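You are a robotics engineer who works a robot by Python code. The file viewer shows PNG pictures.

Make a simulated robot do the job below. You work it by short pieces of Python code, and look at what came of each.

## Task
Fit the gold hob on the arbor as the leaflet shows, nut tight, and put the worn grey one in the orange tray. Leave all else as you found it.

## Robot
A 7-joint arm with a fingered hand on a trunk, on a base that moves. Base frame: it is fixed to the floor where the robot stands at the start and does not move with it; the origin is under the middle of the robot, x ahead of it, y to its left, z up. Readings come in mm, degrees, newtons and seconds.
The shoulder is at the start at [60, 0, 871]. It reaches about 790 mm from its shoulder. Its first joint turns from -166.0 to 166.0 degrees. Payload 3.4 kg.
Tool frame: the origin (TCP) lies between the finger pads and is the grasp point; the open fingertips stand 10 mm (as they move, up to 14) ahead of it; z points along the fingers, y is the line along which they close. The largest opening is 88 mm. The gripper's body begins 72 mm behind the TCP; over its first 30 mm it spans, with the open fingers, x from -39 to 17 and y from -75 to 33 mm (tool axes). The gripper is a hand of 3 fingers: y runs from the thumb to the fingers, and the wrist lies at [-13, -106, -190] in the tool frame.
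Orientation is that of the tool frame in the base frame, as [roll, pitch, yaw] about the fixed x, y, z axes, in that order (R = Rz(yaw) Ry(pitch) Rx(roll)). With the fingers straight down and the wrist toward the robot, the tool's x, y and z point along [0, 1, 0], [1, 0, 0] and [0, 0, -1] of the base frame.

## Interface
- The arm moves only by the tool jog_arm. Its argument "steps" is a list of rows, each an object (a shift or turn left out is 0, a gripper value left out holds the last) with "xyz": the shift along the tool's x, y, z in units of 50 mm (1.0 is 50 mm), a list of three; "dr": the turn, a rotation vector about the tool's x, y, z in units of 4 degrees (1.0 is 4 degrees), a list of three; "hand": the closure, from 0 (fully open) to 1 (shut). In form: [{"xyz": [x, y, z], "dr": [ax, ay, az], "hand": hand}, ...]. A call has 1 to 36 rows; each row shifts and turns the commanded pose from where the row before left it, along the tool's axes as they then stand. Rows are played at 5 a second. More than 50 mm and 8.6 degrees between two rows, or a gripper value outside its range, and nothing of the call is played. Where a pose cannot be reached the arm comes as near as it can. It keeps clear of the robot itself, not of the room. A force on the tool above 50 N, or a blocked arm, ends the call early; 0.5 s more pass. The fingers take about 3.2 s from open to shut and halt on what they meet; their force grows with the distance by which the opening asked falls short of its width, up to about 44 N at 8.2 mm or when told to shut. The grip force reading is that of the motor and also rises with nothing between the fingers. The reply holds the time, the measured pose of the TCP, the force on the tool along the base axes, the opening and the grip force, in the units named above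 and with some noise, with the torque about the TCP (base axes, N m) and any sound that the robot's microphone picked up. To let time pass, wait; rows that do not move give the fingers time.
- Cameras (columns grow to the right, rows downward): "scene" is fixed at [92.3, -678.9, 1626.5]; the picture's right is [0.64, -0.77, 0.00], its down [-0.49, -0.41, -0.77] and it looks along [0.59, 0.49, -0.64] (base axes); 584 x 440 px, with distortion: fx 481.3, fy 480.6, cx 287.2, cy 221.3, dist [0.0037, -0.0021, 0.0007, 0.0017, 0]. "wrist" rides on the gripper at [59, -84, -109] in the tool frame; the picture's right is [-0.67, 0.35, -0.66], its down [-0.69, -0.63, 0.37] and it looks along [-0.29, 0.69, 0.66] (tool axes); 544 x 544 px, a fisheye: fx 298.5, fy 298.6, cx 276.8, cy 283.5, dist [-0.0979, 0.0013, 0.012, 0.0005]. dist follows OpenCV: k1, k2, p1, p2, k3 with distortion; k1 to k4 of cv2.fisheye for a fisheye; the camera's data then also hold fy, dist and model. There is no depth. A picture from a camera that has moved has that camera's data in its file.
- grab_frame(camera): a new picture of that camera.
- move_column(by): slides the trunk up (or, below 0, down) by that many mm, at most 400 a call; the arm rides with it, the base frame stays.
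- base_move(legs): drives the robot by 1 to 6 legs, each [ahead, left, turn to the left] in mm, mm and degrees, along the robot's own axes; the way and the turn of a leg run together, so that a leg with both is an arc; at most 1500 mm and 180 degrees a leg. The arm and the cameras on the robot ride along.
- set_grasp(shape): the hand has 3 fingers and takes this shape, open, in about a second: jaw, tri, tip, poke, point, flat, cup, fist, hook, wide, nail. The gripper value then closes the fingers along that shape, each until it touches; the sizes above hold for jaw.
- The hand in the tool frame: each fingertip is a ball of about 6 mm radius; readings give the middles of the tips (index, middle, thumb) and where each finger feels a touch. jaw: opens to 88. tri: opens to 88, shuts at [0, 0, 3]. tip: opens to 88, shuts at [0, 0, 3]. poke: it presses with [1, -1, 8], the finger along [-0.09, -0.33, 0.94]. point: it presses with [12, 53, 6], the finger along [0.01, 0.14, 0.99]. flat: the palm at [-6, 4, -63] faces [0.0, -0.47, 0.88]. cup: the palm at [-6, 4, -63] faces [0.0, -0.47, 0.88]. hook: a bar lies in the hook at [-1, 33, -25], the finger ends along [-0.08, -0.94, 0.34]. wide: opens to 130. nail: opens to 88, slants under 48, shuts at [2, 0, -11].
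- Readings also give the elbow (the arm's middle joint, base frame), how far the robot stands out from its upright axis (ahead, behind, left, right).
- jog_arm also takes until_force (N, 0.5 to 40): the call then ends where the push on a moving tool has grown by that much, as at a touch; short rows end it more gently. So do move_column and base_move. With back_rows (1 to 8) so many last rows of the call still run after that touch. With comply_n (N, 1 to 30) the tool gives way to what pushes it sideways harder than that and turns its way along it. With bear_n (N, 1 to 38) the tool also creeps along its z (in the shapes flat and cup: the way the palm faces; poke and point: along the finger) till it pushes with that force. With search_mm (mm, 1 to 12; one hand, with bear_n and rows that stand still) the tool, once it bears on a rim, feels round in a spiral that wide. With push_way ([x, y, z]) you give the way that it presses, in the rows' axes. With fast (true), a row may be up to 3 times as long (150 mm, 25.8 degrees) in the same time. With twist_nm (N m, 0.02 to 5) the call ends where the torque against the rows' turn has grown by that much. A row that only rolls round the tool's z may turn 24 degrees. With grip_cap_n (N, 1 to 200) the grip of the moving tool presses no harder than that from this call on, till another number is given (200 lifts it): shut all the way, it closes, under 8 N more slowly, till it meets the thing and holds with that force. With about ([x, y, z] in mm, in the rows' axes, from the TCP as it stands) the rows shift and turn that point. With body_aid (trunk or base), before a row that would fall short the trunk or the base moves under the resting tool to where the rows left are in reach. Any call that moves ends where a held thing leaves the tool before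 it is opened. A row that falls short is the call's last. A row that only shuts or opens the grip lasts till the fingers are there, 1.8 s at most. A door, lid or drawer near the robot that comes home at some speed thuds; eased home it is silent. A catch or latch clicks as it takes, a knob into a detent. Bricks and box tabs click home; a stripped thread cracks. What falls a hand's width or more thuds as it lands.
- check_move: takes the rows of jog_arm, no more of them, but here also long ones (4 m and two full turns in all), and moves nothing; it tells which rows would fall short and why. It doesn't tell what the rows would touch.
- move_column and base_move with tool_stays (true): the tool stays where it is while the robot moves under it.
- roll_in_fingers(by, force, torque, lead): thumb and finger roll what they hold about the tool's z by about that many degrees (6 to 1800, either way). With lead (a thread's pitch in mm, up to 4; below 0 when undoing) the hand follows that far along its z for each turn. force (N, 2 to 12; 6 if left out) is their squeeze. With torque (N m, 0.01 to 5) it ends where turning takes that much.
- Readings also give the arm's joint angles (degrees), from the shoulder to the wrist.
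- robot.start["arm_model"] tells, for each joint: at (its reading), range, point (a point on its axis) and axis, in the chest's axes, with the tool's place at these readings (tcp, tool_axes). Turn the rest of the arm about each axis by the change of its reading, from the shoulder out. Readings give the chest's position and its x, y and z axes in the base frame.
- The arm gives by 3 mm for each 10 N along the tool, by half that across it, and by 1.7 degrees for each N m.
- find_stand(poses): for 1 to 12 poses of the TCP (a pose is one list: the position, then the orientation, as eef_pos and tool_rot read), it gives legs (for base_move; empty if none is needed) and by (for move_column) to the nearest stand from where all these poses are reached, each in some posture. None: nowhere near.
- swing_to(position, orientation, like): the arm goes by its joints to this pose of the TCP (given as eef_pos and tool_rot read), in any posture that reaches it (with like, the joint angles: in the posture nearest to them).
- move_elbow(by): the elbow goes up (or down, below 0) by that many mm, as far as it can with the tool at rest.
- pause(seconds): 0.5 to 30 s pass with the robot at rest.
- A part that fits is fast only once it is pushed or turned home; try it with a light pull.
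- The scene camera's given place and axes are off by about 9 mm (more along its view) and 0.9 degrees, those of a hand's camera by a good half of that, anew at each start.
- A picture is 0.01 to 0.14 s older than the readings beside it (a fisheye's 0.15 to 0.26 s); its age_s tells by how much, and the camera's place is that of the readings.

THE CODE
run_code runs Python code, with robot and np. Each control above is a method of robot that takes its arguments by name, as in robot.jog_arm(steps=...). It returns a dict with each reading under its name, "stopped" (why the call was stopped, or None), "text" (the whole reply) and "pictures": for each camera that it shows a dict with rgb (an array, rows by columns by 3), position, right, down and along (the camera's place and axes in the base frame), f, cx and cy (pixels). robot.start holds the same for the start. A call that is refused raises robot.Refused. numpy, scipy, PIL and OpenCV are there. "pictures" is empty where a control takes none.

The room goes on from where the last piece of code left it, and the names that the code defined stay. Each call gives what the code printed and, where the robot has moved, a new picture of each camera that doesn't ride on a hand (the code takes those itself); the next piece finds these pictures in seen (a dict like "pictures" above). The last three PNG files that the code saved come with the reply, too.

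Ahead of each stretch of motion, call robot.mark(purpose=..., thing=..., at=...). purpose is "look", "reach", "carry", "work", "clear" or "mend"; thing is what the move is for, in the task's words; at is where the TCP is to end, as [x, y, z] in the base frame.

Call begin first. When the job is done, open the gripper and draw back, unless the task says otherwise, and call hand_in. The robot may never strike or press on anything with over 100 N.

Request:
begin()

```text
The code runs in /workdir/runs/start0.
time: 0.0
eef_pos: [428.1, 181.9, 1151.8]
tool_rot: [180.0, 0.0, 89.9]
ft_force: [-0.5, -0.5, -0.1]
ft_torque: [0.02, -0.03, -0.03]
grip_width: 87.4
finger_force: 0.1
shape: jaw
fingertips: [[4.9, 49.3, 1.9], [-8.5, 49.9, 3.1], [-0.1, -49.9, 1.1]]
joint angles: [-28.3, 14.0, 7.0, 36.1, -21.9, 97.4, 25.4]
elbow: [143.9, 49.2, 1114.4]
trunk travel left (down, up): [-344.0, 246.0]
robot x, y, heading: [1.0, 1.9, -0.1]
stands out: [492.0, 245.0, 259.0, 236.0]
chest position: [0.6, 0.7, 870.5]
chest axes: [[1.0, 0.0, 0.0004], [0.0, 1.0, -0.0008], [-0.0004, 0.0008, 1.0]]
at 0 s; pictures: scene
```

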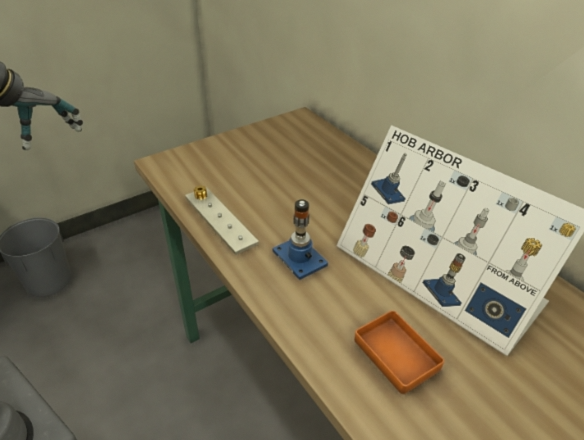

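```python
from PIL import Image
import cv2, os
print(os.getcwd())
print(robot.start.keys())
print(robot.start['arm_model'])
print(robot.start['text'])
r=robot.grab_frame(camera='scene')
s=r['pictures']['scene']
print({k:v for k,v in s.items() if k!='rgb'})
w=robot.grab_frame(camera='wrist')['pictures']['wrist']
print({k:v for k,v in w.items() if k!='rgb'})
def crop(p,box,sc,name):
    im=Image.fromarray(p['rgb'] if isinstance(p,dict) else p).crop(box)
    im=im.resize((int(im.width*sc),int(im.height*sc)),Image.BICUBIC); im.save(name)
crop(s,(325,115,584,365),4,'leaflet.png')
crop(s,(170,170,340,290),7,'arbor.png')
crop(w,(0,0,544,544),2,'wrist.png')
```

```text
/workdir/runs/start0
dict_keys(['stopped', 'text', 'time', 'eef_pos', 'tool_rot', 'ft_force', 'ft_torque', 'grip_width', 'finger_force', 'shape', 'fingertips', 'joint angles', 'elbow', 'trunk travel left (down, up)', 'robot x, y, heading', 'stands out', 'chest position', 'chest axes', 'pictures', 'arm_model'])
{'at': [-28.31, 14.02, 7.04, 36.11, -21.9, 97.41, 25.42], 'range': [[-164.0, 164.0], [-84.0, 118.0], [-147.0, 147.0], [2.0, 147.0], [-164.0, 164.0], [-115.0, 115.0], [-172.0, 172.0]], 'point': [[60.3, -0.6, -153.2], [60.4, -0.7, 0.3], [77.1, 8.2, 76.1], [143.0, 48.3, 244.7], [188.9, 77.3, 334.8], [323.7, 167.0, 470.4], [365.8, 167.1, 414.5]], 'axis': [[-0.0004, 0.0008, -1.0], [-0.4742, 0.8804, 0.0009], [0.2137, 0.1141, 0.9702], [-0.5753, 0.8173, 0.0306], [0.6379, 0.425, 0.6422], [-0.3428, 0.9035, -0.2573], [0.6015, 0.0007, -0.7989]], 'slides': [False, False, False, False, False, False, False], 'tcp': [429.5, 179.9, 280.6], 'tool_axes': [[0.0001, 1.0, 0.0009], [1.0, -0.0001, -0.0004], [-0.0004, 0.0009, -1.0]]}
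time: 0.0
eef_pos: [428.1, 181.9, 1151.8]
tool_rot: [180.0, 0.0, 89.9]
ft_force: [-0.5, -0.5, -0.1]
ft_torque: [0.02, -0.03, -0.03]
grip_width: 87.4
finger_force: 0.1
shape: jaw
fingertips: [[4.9, 49.3, 1.9], [-8.5, 49.9, 3.1], [-0.1, -49.9, 1.1]]
joint angles: [-28.3, 14.0, 7.0, 36.1, -21.9, 97.4, 25.4]
elbow: [143.9, 49.2, 1114.4]
trunk travel left (down, up): [-344.0, 246.0]
robot x, y, heading: [1.0, 1.9, -0.1]
stands out: [492.0, 245.0, 259.0, 236.0]
chest position: [0.6, 0.7, 870.5]
chest axes: [[1.0, 0.0, 0.0004], [0.0, 1.0, -0.0008], [-0.0004, 0.0008, 1.0]]
{'position': array([  92.3, -678.9, 1626.5]), 'right': array([ 0.6426, -0.7662,  0.    ]), 'down': array([-0.491 , -0.4118, -0.7677]), 'along': array([ 0.5882,  0.4933, -0.6408]), 'f': 481.3, 'cx': 287.2, 'cy': 221.3, 'fy': 480.6, 'dist': array([ 0.0037, -0.0021,  0.0007,  0.0017,  0.    ]), 'model': 'radial', 'age_s': 0.052}
{'position': array([ 344.9,  241.1, 1259.2]), 'right': array([ 0.3482, -0.6697,  0.6559]), 'down': array([-0.6299, -0.6853, -0.3655]), 'along': array([ 0.6943, -0.2859, -0.6605]), 'f': 298.5, 'cx': 276.8, 'cy': 283.5, 'fy': 298.6, 'dist': array([-0.0979,  0.0013,  0.012 ,  0.0005]), 'model': 'fisheye', 'age_s': 0.238}
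at 0 s; pictures: leaflet.png, arbor.png, wrist.png
```

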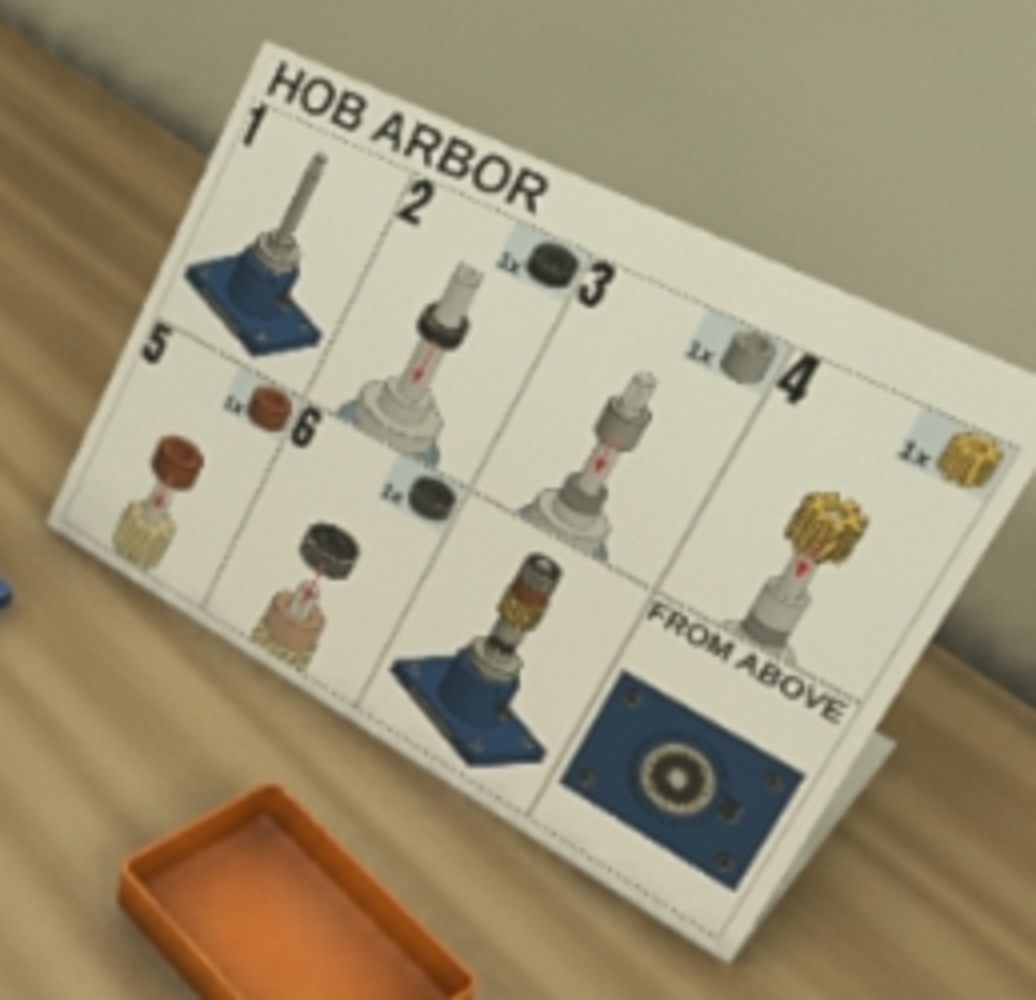

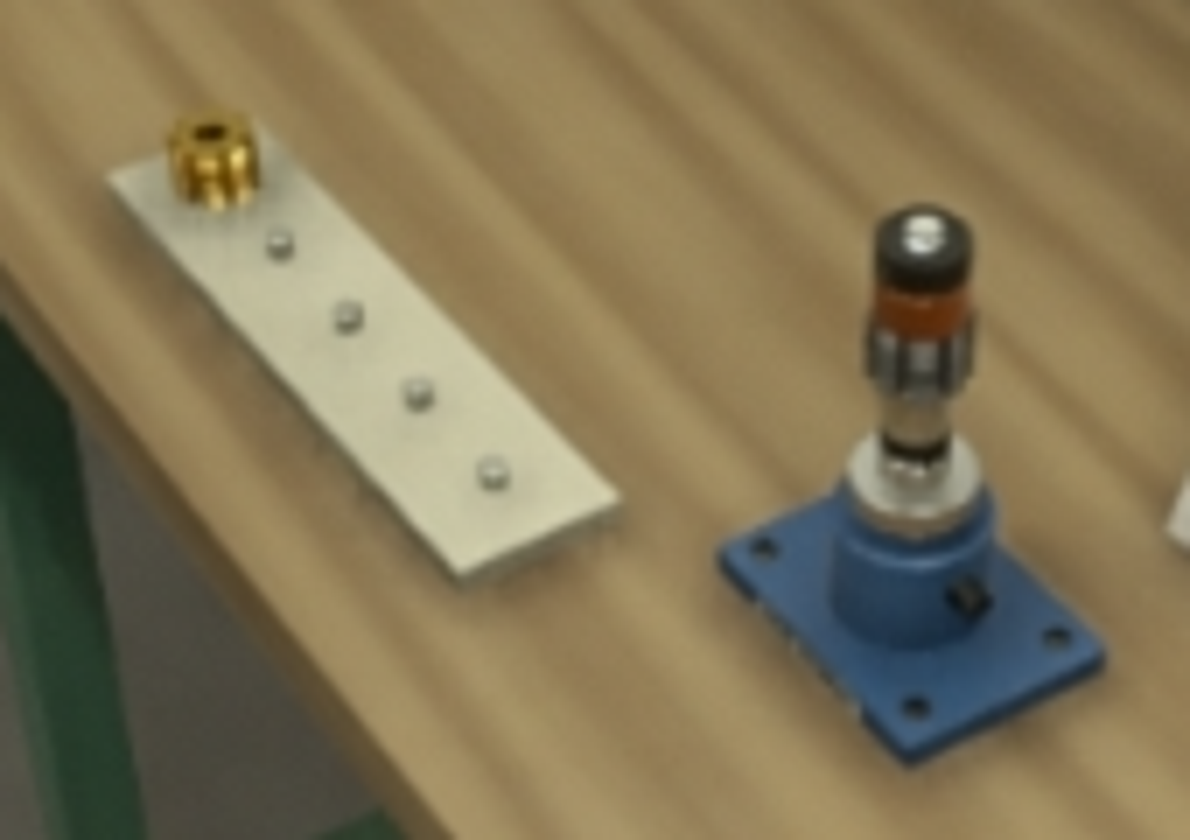

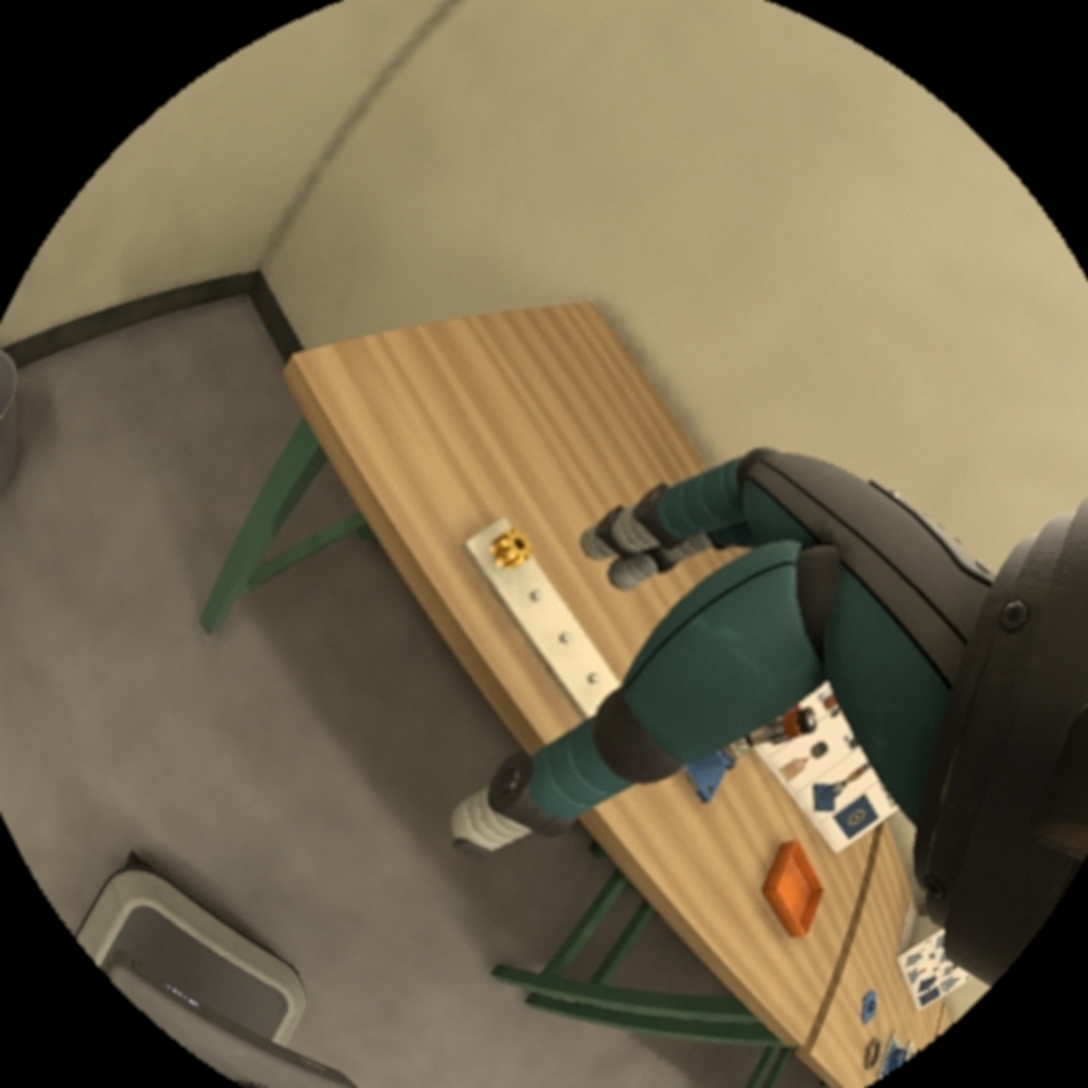

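```python
from scipy.spatial.transform import Rotation as Rot
from scipy.optimize import least_squares
np.set_printoptions(precision=2,suppress=True)
def grab(cam,n=6):
    ps=[robot.grab_frame(camera=cam)['pictures'][cam] for i in range(n)]
    p=dict(ps[-1])
    p['rgb']=np.clip(np.mean([q['rgb'].astype(float) for q in ps],0)+.5,0,255).astype(np.uint8)
    for k in ['position','right','down','along']:
        p[k]=np.mean([q[k] for q in ps],0)
    return p
def KK(p): return np.array([[p['f'],0,p['cx']],[0,p['fy'],p['cy']],[0,0,1.]])
def RR(p): return np.array([p['right'],p['down'],p['along']]).T
def ray(p,uv):
    pt=np.array(uv,float).reshape(1,1,2)
    if p['model']=='fisheye': n=cv2.fisheye.undistortPoints(pt,KK(p),np.array(p['dist'],float))
    else: n=cv2.undistortPoints(pt,KK(p),np.array(p['dist'],float))
    d=RR(p)@np.array([n[0,0,0],n[0,0,1],1.]); return np.array(p['position'],float),d/np.linalg.norm(d)
def proj(p,X):
    X=np.atleast_2d(np.array(X,float)); c=(X-p['position'])@RR(p)
    if p['model']=='fisheye':
        r=np.hypot(c[:,0],c[:,1]); th=np.arctan2(r,c[:,2]); k=p['dist']
        td=th*(1+k[0]*th**2+k[1]*th**4+k[2]*th**6+k[3]*th**8)
        return np.stack([p['f']*td*c[:,0]/r+p['cx'],p['fy']*td*c[:,1]/r+p['cy']],1)
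    return cv2.projectPoints(c,np.zeros(3),np.zeros(3),KK(p),np.array(p['dist'],float))[0][:,0]
def onz(p,uv,z):
    o,d=ray(p,uv); return o+d*(z-o[2])/d[2]
def tri(obs):
    A=np.zeros((3,3));b=np.zeros(3);rs=[]
    for p,uv in obs:
        o,d=ray(p,uv);M=np.eye(3)-np.outer(d,d);A+=M;b+=M@o;rs.append((o,M))
    X=np.linalg.solve(A,b); return X,[round(float(np.linalg.norm(M@(X-o))),2) for o,M in rs]
def gcrop(p,box,sc,name,step=10,pts=None):
    from PIL import ImageDraw
    im=Image.fromarray(p['rgb']).crop(box)
    im=im.resize((int(im.width*sc),int(im.height*sc)),Image.LANCZOS)
    d=ImageDraw.Draw(im)
    for x in range((box[0]//step+1)*step,box[2],step):
        X=(x+.5-box[0])*sc; d.line([(X,0),(X,8)],fill=(255,255,0)); d.text((X+2,8),str(x),fill=(255,255,0))
    for y in range((box[1]//step+1)*step,box[3],step):
        Y=(y+.5-box[1])*sc; d.line([(0,Y),(8,Y)],fill=(255,255,0)); d.text((10,Y-5),str(y),fill=(255,255,0))
    if pts is not None:
        for u,v in pts:
            X=(u+.5-box[0])*sc;Y=(v+.5-box[1])*sc; d.ellipse([X-1.2,Y-1.2,X+1.2,Y+1.2],fill=(255,0,255))
    im.save(name)
S0=grab('scene',12); W0=grab('wrist',8)
gcrop(S0,(265,190,335,285),12,'a.png')
gcrop(S0,(175,175,265,260),12,'b.png')
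gcrop(W0,(220,250,440,480),5,'c.png')
print(robot.grab_frame(camera='scene')['text'])
```

```text
taken
at 0 s; pictures: a.png, b.png, c.png
```

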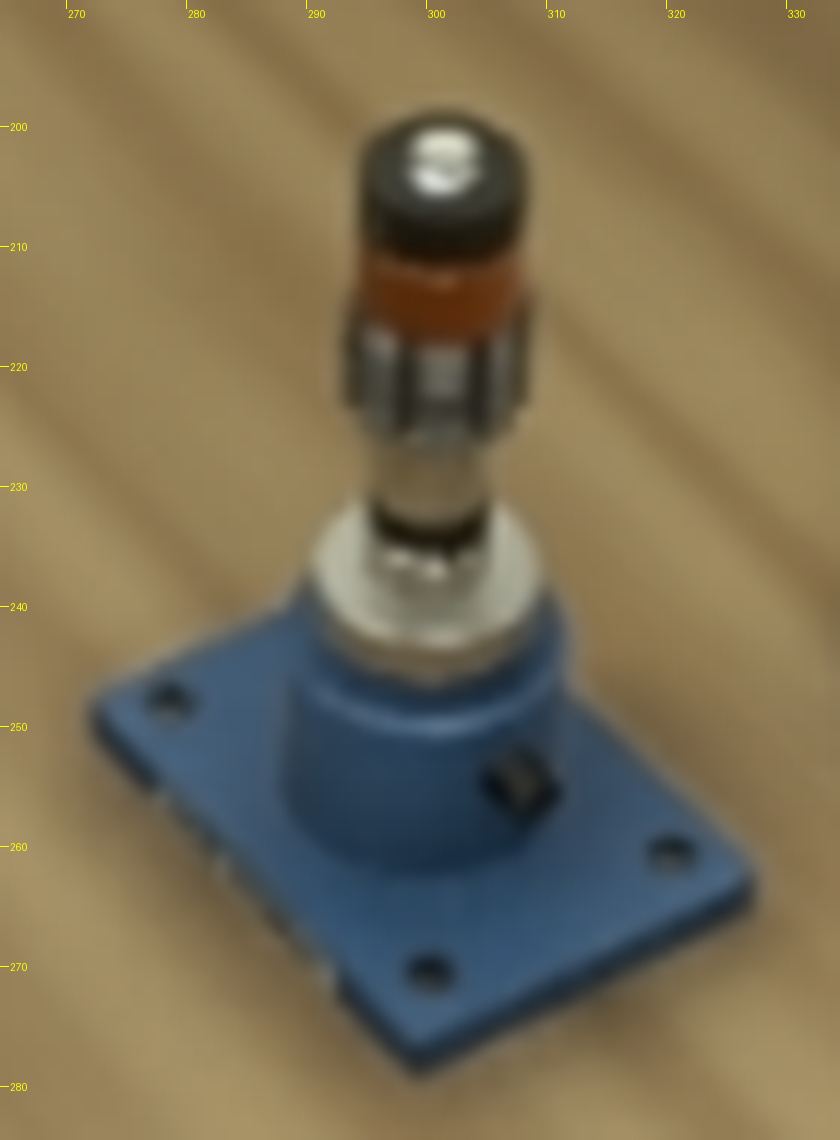

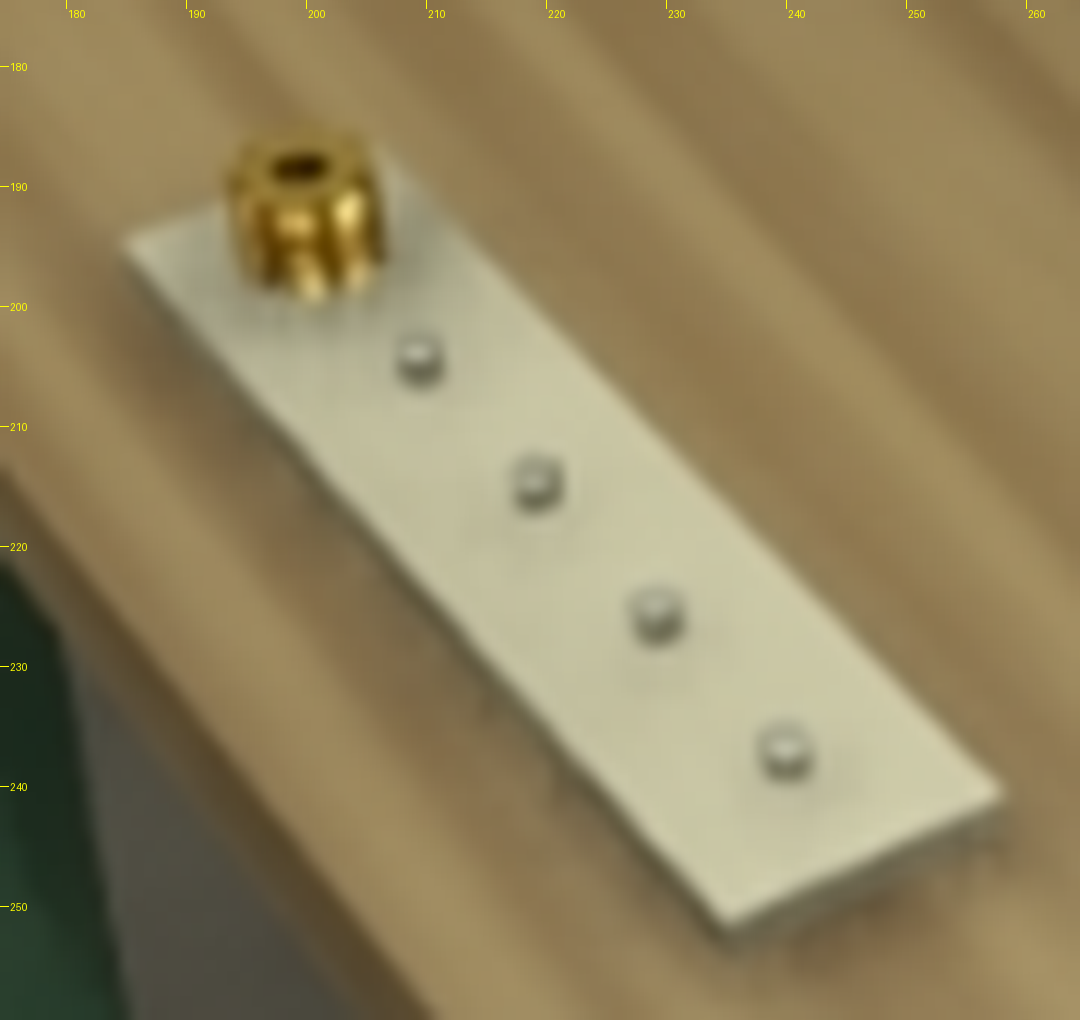

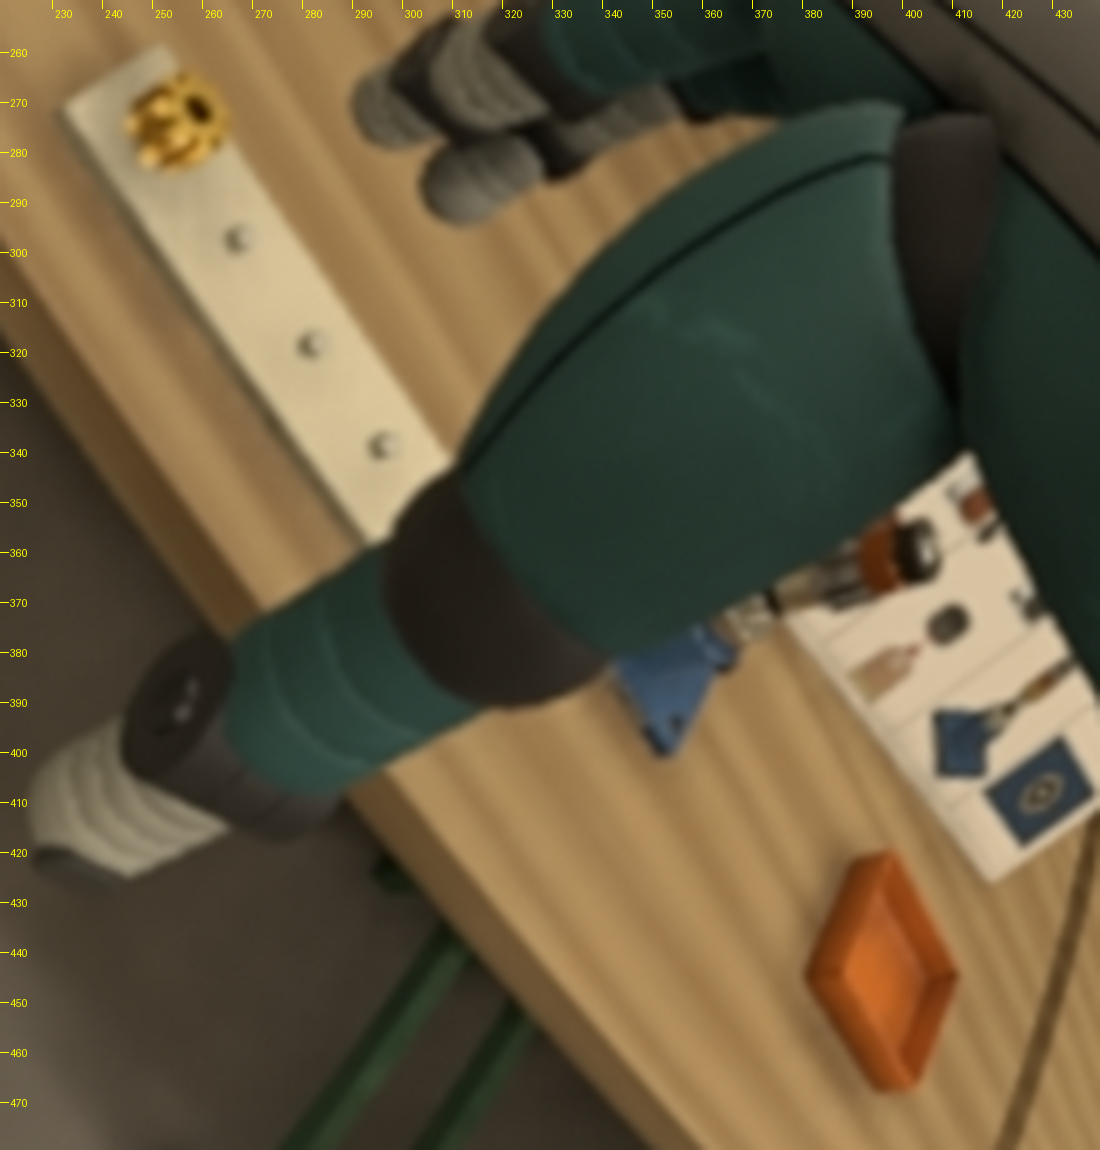

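```python
pairs={'gold':((199.5,188.4),(259.3,271)),'p1':((209.4,203.8),(267.6,297)),'p2':((219,214.1),(282.6,318)),'p3':((229.2,225.1),(296.8,338.3)),
'top':((301.4,201.6),(404.5,359.5)),'rackc':((184.7,194.6),(232,271.5)),'basec':((299.3,276.5),(353.3,401))}
for k,(a,b) in pairs.items(): print(k,tri([(S0,a),(W0,b)]))
print('tablecorner',tri([(S0,(134,161)),(W0,(146,177))]))
print('leaf br',tri([(S0,(507,355)),(W0,(418.3,426))]))
gcrop(S0,(330,120,470,260),8,'a.png')
gcrop(S0,(450,160,584,300),8,'b.png')
gcrop(S0,(335,195,535,400),5,'c.png')
```

```text
gold (array([707.69, 128.7 , 907.01]), [1.45, 1.45])
p1 (array([696.24,  82.76, 887.25]), [1.4, 1.4])
p2 (array([685.11,  36.23, 886.09]), [0.56, 0.56])
p3 (array([673.88, -10.64, 884.35]), [0.06, 0.06])
top (array([ 715.14, -193.83, 1018.02]), [2.51, 2.51])
rackc (array([683.09, 162.25, 884.65]), [2.15, 2.15])
basec (array([ 662.53, -235.31,  869.46]), [0.92, 0.92])
tablecorner (array([695.72, 395.07, 883.48]), [3.17, 3.17])
leaf br (array([ 764.56, -651.13,  861.97]), [4.18, 4.18])
at 0 s; pictures: a.png, b.png, c.png
```

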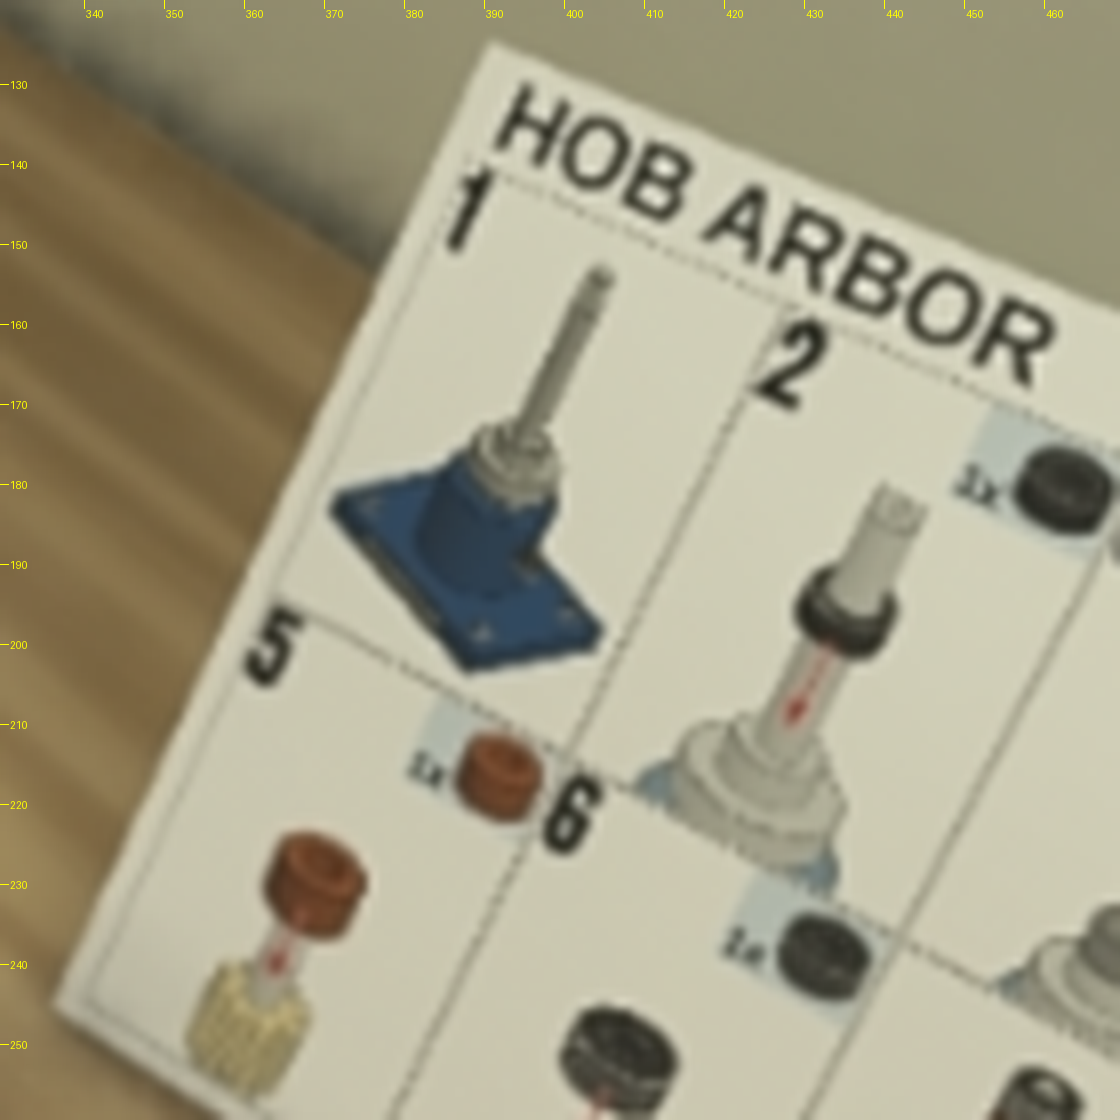

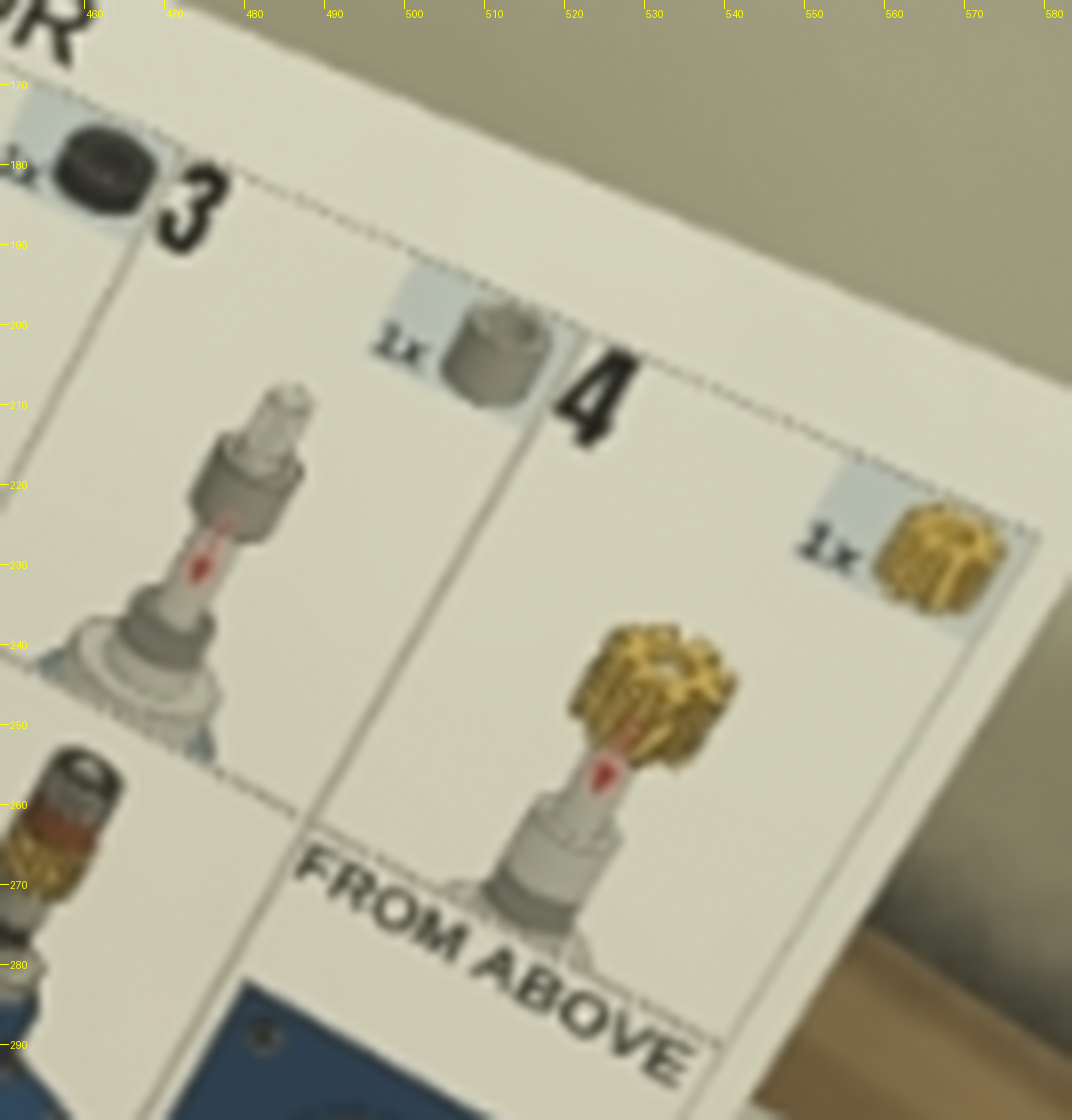

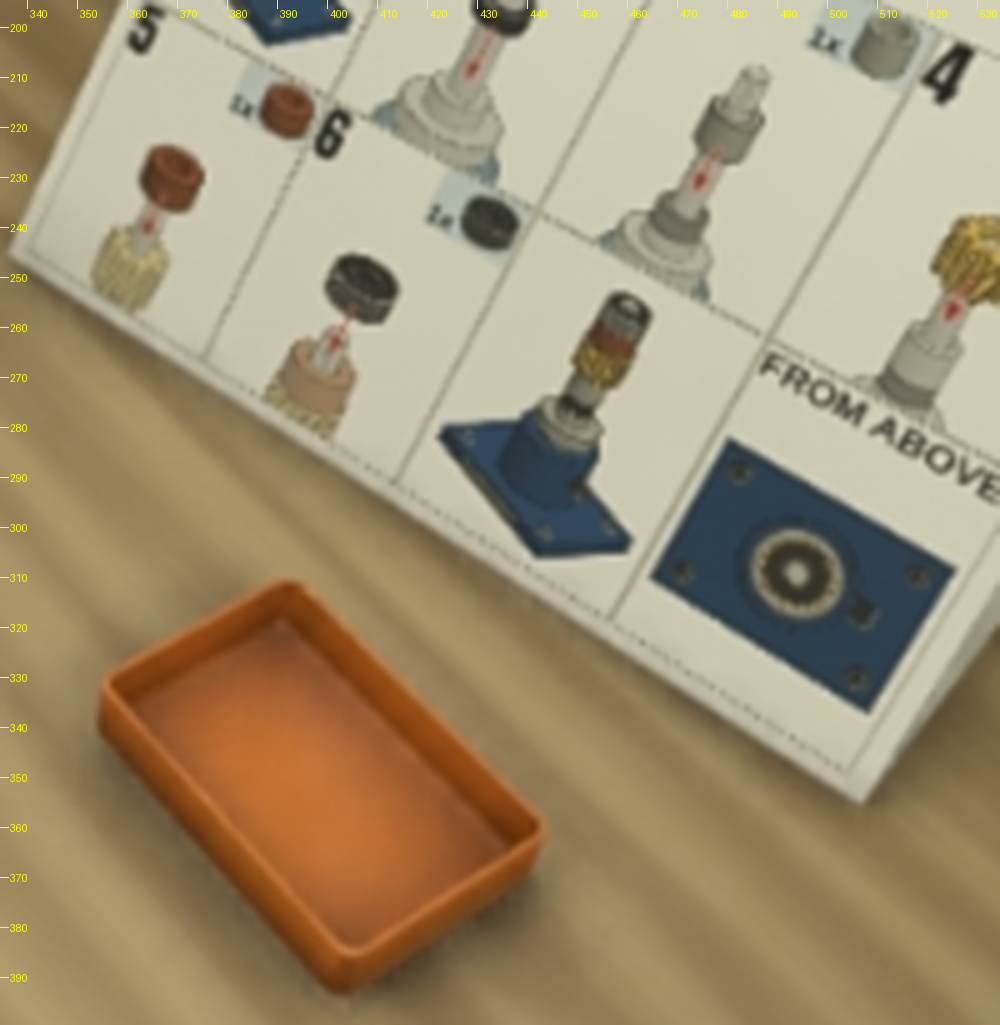

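```python
for n,uv,z in [('tray',(398,352),866),('t1',(355,331),890),('t2',(392,311),890),('t3',(443,360),890),('t4',(404,386),890),('leaf bl',(336,245),866),('leaf br',(507,355),866),('edge',(134,161),875),('edge2',(352,439),862)]:
    print(n,onz(S0,uv,z))
AM=robot.start['arm_model']
def fk(q):
    R=np.eye(3);t=np.zeros(3)
    for i in range(7):
        a=np.array(AM['axis'][i]);p=np.array(AM['point'][i])
        Ri=Rot.from_rotvec(a/np.linalg.norm(a)*np.radians(q[i]-AM['at'][i])).as_matrix()
        t=R@(p-Ri@p)+t; R=R@Ri
    return R@np.array(AM['tcp'])+t, R@np.array(AM['tool_axes']).T
def Rdown(yaw): return Rot.from_euler('xyz',[180,0,yaw],degrees=True).as_matrix()
rng=np.array(AM['range'])
def ik(P,Rt,base,q0=None):
    bx,by,h,cz=base; Rb=Rot.from_euler('z',h,degrees=True).as_matrix()
    Pc=Rb.T@(np.array(P)-[bx,by,cz]); Rc=Rb.T@Rt
    q0=np.array(AM['at']) if q0 is None else q0
    def f(q):
        p,R=fk(q); return np.r_[p-Pc,300*Rot.from_matrix(R@Rc.T).as_rotvec(),0.01*(q-q0)]
    s=least_squares(f,q0,bounds=(rng[:,0],rng[:,1])); return s.x,np.linalg.norm(s.fun[:6])
poses=[[715,-194,1080,180,0,77],[715,-194,965,180,0,77],[708,129,890,180,0,100],[674,-11,880,180,0,90],[655,-480,880,180,0,50]]
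print(robot.find_stand(poses=poses))
for base in [(200,-70,-13,1000),(230,-75,-13,1050),(200,-70,-13,1080),(200,-100,0,1050)]:
    print(base)
    for p in poses: print('  ',*ik(p[:3],Rdown(p[5]),base))
```

```text
tray [ 631.87 -494.79  866.  ]
t1 [ 603.83 -415.56  890.  ]
t2 [ 690.21 -443.96  890.  ]
t3 [ 651.42 -569.93  890.  ]
t4 [ 561.75 -542.63  890.  ]
leaf bl [ 797.31 -235.83  866.  ]
leaf br [ 755.51 -651.65  866.  ]
edge [706.73 410.79 875.  ]
edge2 [ 442.42 -520.64  862.  ]
{'stopped': None, 'text': 'legs: [[225.0, -75.0, 0.0]]\nby: 100.0', 'legs': [[225.0, -75.0, 0.0]], 'by': 100.0, 'pictures': {}}
(200, -70, -13, 1000)
   [-6.13  3.85 -9.25 90.25  3.09 48.99 -4.15] 0.004350967157137288
   [ -1.4    7.41  -4.32 107.39   4.55  28.29  -6.  ] 0.0060971725968479865
   [-36.85  19.84   4.43 106.02 -33.92  21.84  45.62] 0.005852389929073093
   [-25.19   6.54  -1.14 126.1  -31.34  12.68  39.64] 0.006795587946846523
   [42.59 33.69 10.54 87.38 -1.55 22.64 -7.51] 0.006583761893924729
(230, -75, -13, 1050)
   [-11.15  -2.36 -13.99 106.26   1.94  39.05  -4.14] 0.004923621560345532
   [  0.39   5.72  -2.94 119.46   7.14  17.97  -9.29] 0.008569532284200439
   [-55.25  22.23 -13.01 114.29 -41.28  12.19  59.81] 0.011073010645763711
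   [-17.12   9.72   9.33 134.49 -92.89   9.28 102.67] 0.03575883167930584
   [ 51.86  35.58  18.44  96.42 -11.99  13.22  -2.41] 0.00729879327954692
(200, -70, -13, 1080)
   [ -4.18   5.4   -7.22 103.19   4.09  34.52  -5.39] 0.005403155104702128
   [ 12.22  15.2   10.48 113.83  -3.87  14.23   0.41] 0.007716840418804339
   [-55.91  31.22 -17.61 108.23 -25.67   7.46  45.02] 0.008624217191321544
   [-48.68  21.77 -25.93 127.88 -10.02  -3.87  24.64] 0.008826698969308445
   [ 46.07  43.33  15.15  89.09 -16.74  12.38   3.85] 0.006081511912736179
(200, -100, 0, 1050)
   [ -1.23   3.11 -14.93 100.36   1.61  39.61  -1.32] 0.004723521598891567
   [  9.97  10.54  -3.48 113.41   2.19  19.04  -2.02] 0.007181365850380005
   [-39.6   27.37 -11.3  106.15 -31.93  14.12  49.95] 0.0074561597525551375
   [-44.38  17.1  -32.04 127.32 -20.66   2.38  36.76] 0.010709156495776194
   [56.15 36.72 12.48 93.24 -9.48 14.04 -0.12] 0.007060951665693481
at 0 s; pictures: scene
```

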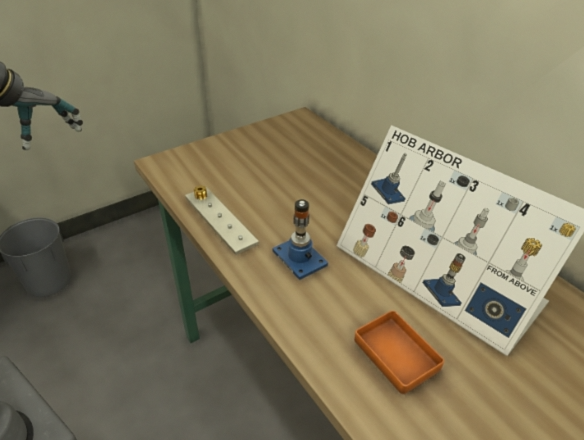

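```python
poses2=poses+[[715,-194,1008,180,0,y] for y in (17,47,77,107,137)]+[[708,129,890,180,0,77],[632,-495,885,180,0,77]]
for base in [(200,-80,-15,871),(200,-80,-15,940)]:
    print(base)
    for p in poses2: print('  ',p,*ik(p[:3],Rdown(p[5]),base))
```

```text
(200, -80, -15, 871)
   [715, -194, 1080, 180, 0, 77] [-2.45 11.98 -1.62 55.41  0.95 75.59 -0.96] 0.0028277753691203526
   [715, -194, 965, 180, 0, 77] [-8.63  3.46 -7.79 88.12  1.32 51.43 -1.48] 0.004147871097856792
   [708, 129, 890, 180, 0, 100] [-32.89  12.47  13.11  91.24 -21.64  43.13  31.25] 0.003933782378364516
   [674, -11, 880, 180, 0, 90] [-26.25  -4.77   1.87 112.83 -13.15  36.39  21.26] 0.004495918244495068
   [655, -480, 880, 180, 0, 50] [ 28.71  23.77  -3.92  77.27   8.37  42.4  -11.1 ] 0.005041543351695782
   [715, -194, 1008, 180, 0, 17] [-20.6   18.48  -7.98  61.15 -32.31  87.58  68.93] 0.0027163854354222278
   [715, -194, 1008, 180, 0, 47] [-14.52   7.65  -5.53  75.14 -22.38  67.93  40.25] 0.0031017467315256966
   [715, -194, 1008, 180, 0, 77] [-7.52  5.   -6.85 78.34  1.43 59.68 -1.43] 0.0037281249592303863
   [715, -194, 1008, 180, 0, 107] [  5.11  10.94  -1.52  70.98  23.91  69.27 -41.31] 0.004940799008027827
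   [715, -194, 1008, 180, 0, 137] [ 21.11  25.52  18.98  52.02  25.57  88.05 -64.29] 0.005502761539950124
   [708, 129, 890, 180, 0, 77] [-41.43  16.67   9.98  85.63 -36.18  56.78  62.93] 0.00408286273780397
   [632, -495, 885, 180, 0, 77] [ 44.63  29.68   6.58  67.78  24.75  56.23 -50.78] 0.006356940946904832
(200, -80, -15, 940)
   [715, -194, 1080, 180, 0, 77] [-7.4   5.16 -6.75 77.57  1.44 60.28 -1.43] 0.0036978864350529985
   [715, -194, 965, 180, 0, 77] [ -8.04   3.88  -7.13 100.31   1.59  38.83  -1.83] 0.004885172334618318
   [708, 129, 890, 180, 0, 100] [-34.64  15.89  11.05  99.72 -28.1   32.16  38.95] 0.004571794184330993
   [674, -11, 880, 180, 0, 90] [-24.72   0.08   3.49 120.95 -19.87  23.98  28.86] 0.004870368431944943
   [655, -480, 880, 180, 0, 50] [ 33.28  26.72   2.2   85.81   5.85  30.77 -10.68] 0.006091375599286612
   [715, -194, 1008, 180, 0, 17] [-21.34  15.38  -7.91  78.19 -33.95  76.24  77.17] 0.003619010022339272
   [715, -194, 1008, 180, 0, 47] [-15.26   5.71  -6.03  90.26 -25.48  55.97  46.52] 0.0038091375610377724
   [715, -194, 1008, 180, 0, 77] [-8.76  3.22 -7.86 93.16  1.35 46.63 -1.56] 0.004406132712197665
   [715, -194, 1008, 180, 0, 107] [  3.04   8.74  -3.76  86.54  27.17  57.27 -47.88] 0.005966304996308
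   [715, -194, 1008, 180, 0, 137] [ 18.19  20.75  11.28  71.09  31.4   76.62 -74.28] 0.005979950140760843
   [708, 129, 890, 180, 0, 77] [-43.37  19.75   7.47  94.26 -41.42  47.17  71.62] 0.005072537708922812
   [632, -495, 885, 180, 0, 77] [ 49.46  32.24  13.1   77.31  24.16  45.07 -55.34] 0.007765756867282883
at 0 s; pictures: none, as the robot has not moved
```

```python
robot.mark(purpose='reach',thing='nut on the arbor',at=[660,-15,1152])
r=robot.base_move(legs=[[209,-55,-15]])
print(r['text'])
last=r
W1=grab('wrist',8); S1=grab('scene',8); W1['st']=r; W0['st']=robot.start; S1['st']=r; S0['st']=robot.start
gcrop(W1,(0,0,544,544),2,'a.png',50)
```

```text
time: 1.9
eef_pos: [662.3, -21.4, 1150.7]
tool_rot: [180.0, 0.1, 74.8]
ft_force: [-0.4, 0.6, -0.8]
ft_torque: [-0.03, 0.01, 0.01]
grip_width: 87.7
finger_force: 0.0
shape: jaw
fingertips: [[4.9, 49.3, 1.9], [-8.5, 49.9, 3.1], [-0.1, -49.9, 1.1]]
joint angles: [-28.3, 14.0, 7.0, 36.1, -21.9, 97.4, 25.4]
elbow: [349.3, -75.5, 1113.9]
trunk travel left (down, up): [-344.0, 246.0]
robot x, y, heading: [204.7, -84.6, -15.3]
stands out: [493.0, 263.0, 274.0, 265.0]
chest position: [200.3, -83.2, 870.5]
chest axes: [[0.9652, -0.2617, 0.0004], [0.2617, 0.9652, -0.0008], [-0.0001, 0.0008, 1.0]]
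at 2 s; pictures: scene, a.png
```

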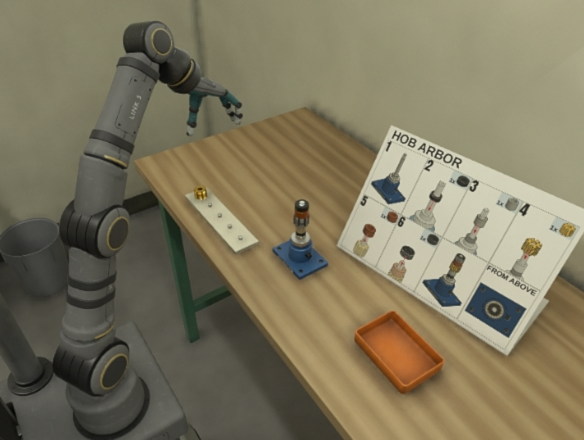

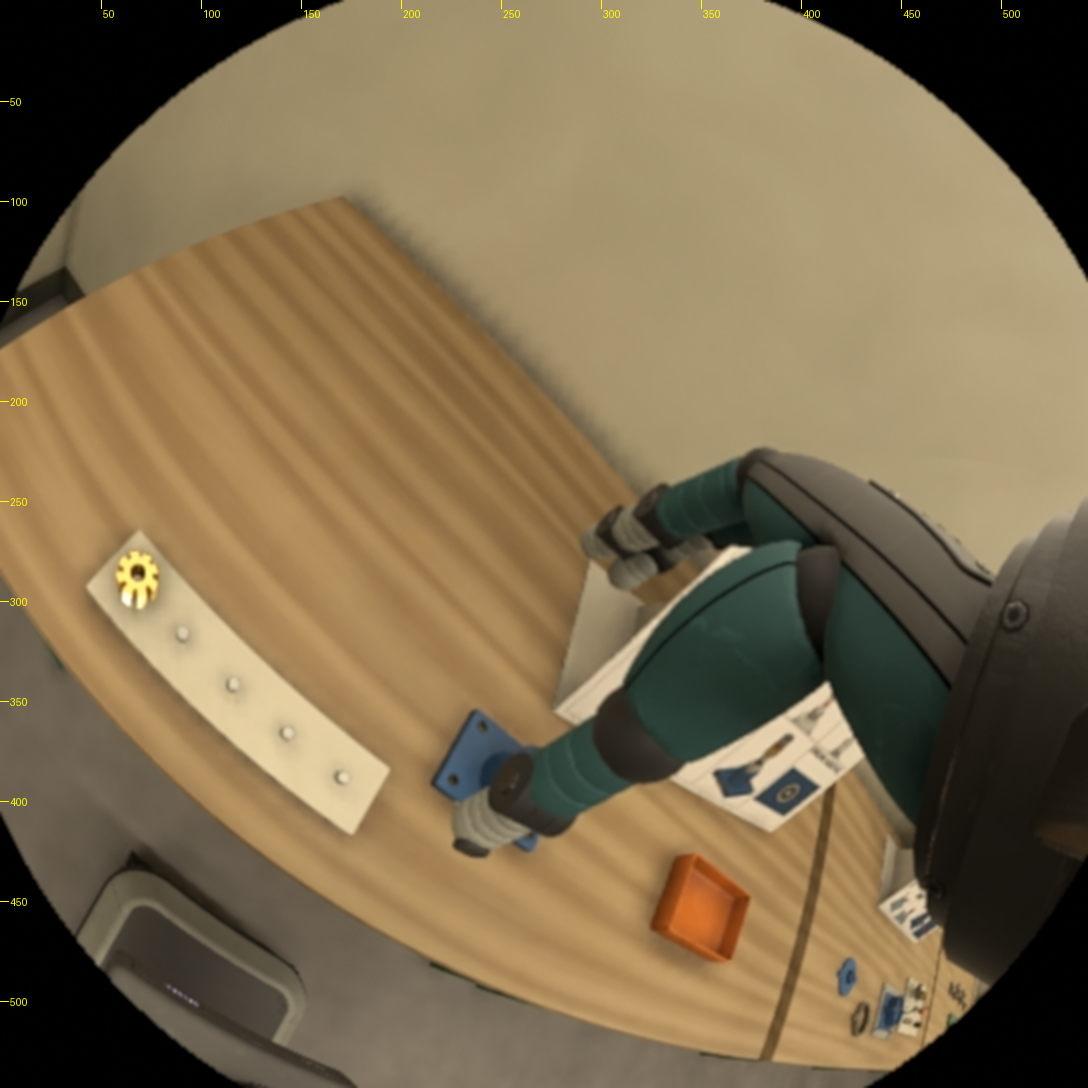

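```python
def Rof(r): return Rot.from_euler('xyz',r['tool_rot'],degrees=True).as_matrix()
def show(r,full=False):
    if full: print(r['text']); return
    skip=('elbow','trunk','robot x','stands','chest','shape')
    print(' | '.join(l for l in r['text'].split('\n') if not l.startswith(skip)))
def path_rows(P0,R0,wps,R1,vmax=40,h0=None,h1=None,blend=25,hspan=(0,1),nmin=1):
    pts=[np.array(P0,float)]+[np.array(w,float) for w in wps]
    d=[pts[0]]
    for i in range(1,len(pts)-1):
        a,b,c=pts[i-1:i+2]; la=np.linalg.norm(b-a); lc=np.linalg.norm(c-b)
        k=min(blend,la*.5,lc*.5); A=b+(a-b)/la*k; C=b+(c-b)/lc*k
        d+=[(1-t)**2*A+2*t*(1-t)*b+t*t*C for t in np.linspace(0,1,12)]
    d.append(pts[-1]); d=np.array(d); s=np.r_[0,np.cumsum(np.linalg.norm(np.diff(d,axis=0),axis=1)+1e-9)]
    rv=Rot.from_matrix(R0.T@R1).as_rotvec(); ang=np.degrees(np.linalg.norm(rv))
    n=nmin
    while True:
        w=np.array([min(1,(i+1)/2.5,(n-i)/2.5) for i in range(n)]); w/=w.sum()
        if w.max()*s[-1]<=vmax and w.max()*ang<=7.5: break
        n+=1
    u=np.r_[0,np.cumsum(w)]; rows=[]
    P=np.stack([np.interp(u*s[-1],s,d[:,k]) for k in range(3)],1)
    for i in range(n):
        Ri=R0@Rot.from_rotvec(rv*u[i]).as_matrix()
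        row={'xyz':(Ri.T@(P[i+1]-P[i])/50).tolist(),'dr':(np.degrees(rv)*w[i]/4).tolist()}
        if h1 is not None:
            t=np.clip((u[i+1]-hspan[0])/(hspan[1]-hspan[0]),0,1)
            row['hand']=float(h1 if h0 is None else h0+(h1-h0)*t)
        rows.append(row)
    return rows
log=[]
def jog(rows,**kw):
    global last
    last=robot.jog_arm(steps=rows,**kw); log.append(last['text']); show(last); return last
def go(wps,yaw=None,vmax=40,h0=None,h1=None,blend=25,hspan=(0,1),R1=None,nmin=1,**kw):
    R0=Rof(last)
    if R1 is None: R1=R0 if yaw is None else Rdown(yaw)
    return jog(path_rows(last['eef_pos'],R0,wps,R1,vmax,h0,h1,blend,hspan,nmin),**kw)
def snap(n=8):
    w=grab('wrist',n); s=grab('scene',n); w['st']=last; s['st']=last; return w,s
robot.mark(purpose='reach',thing='nut on the arbor',at=[712,-190,1075])
last=robot.set_grasp(shape='tip'); show(last)
go([[712,-190,1075]],yaw=75,h0=0,h1=0.35)
W2,S2=snap()
gcrop(W2,(0,0,544,544),2,'a.png',50)
gcrop(W2,(110,280,290,440),6,'b.png',10)
```

```text
time: 2.8 | eef_pos: [662.0, -21.2, 1150.8] | tool_rot: [179.9, 0.1, 74.8] | ft_force: [-0.2, 0.8, 0.3] | ft_torque: [-0.05, -0.02, 0.05] | grip_width: 86.0 | finger_force: 0.0 | fingertips: [[0.6, 48.0, 1.5], [-6.9, -1.6, -38.0], [-0.1, -49.9, 1.1]] | joint angles: [-28.3, 14.1, 7.0, 36.1, -22.0, 97.4, 25.4]
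time: 4.8 | eef_pos: [713.3, -187.5, 1074.5] | tool_rot: [180.0, 0.1, 74.9] | ft_force: [-0.8, -0.5, 0.7] | ft_torque: [-0.02, 0.01, -0.03] | grip_width: 41.9 | finger_force: 0.1 | fingertips: [[0.7, 22.0, 2.6], [-7.5, -3.3, -41.3], [1.0, -26.3, 3.6]] | joint angles: [-5.1, 10.3, -2.3, 58.5, -1.4, 74.3, 2.8] | joints allow a turn about the tool's z of: [60.0, -50.0]
at 5 s; pictures: scene, a.png, b.png
```

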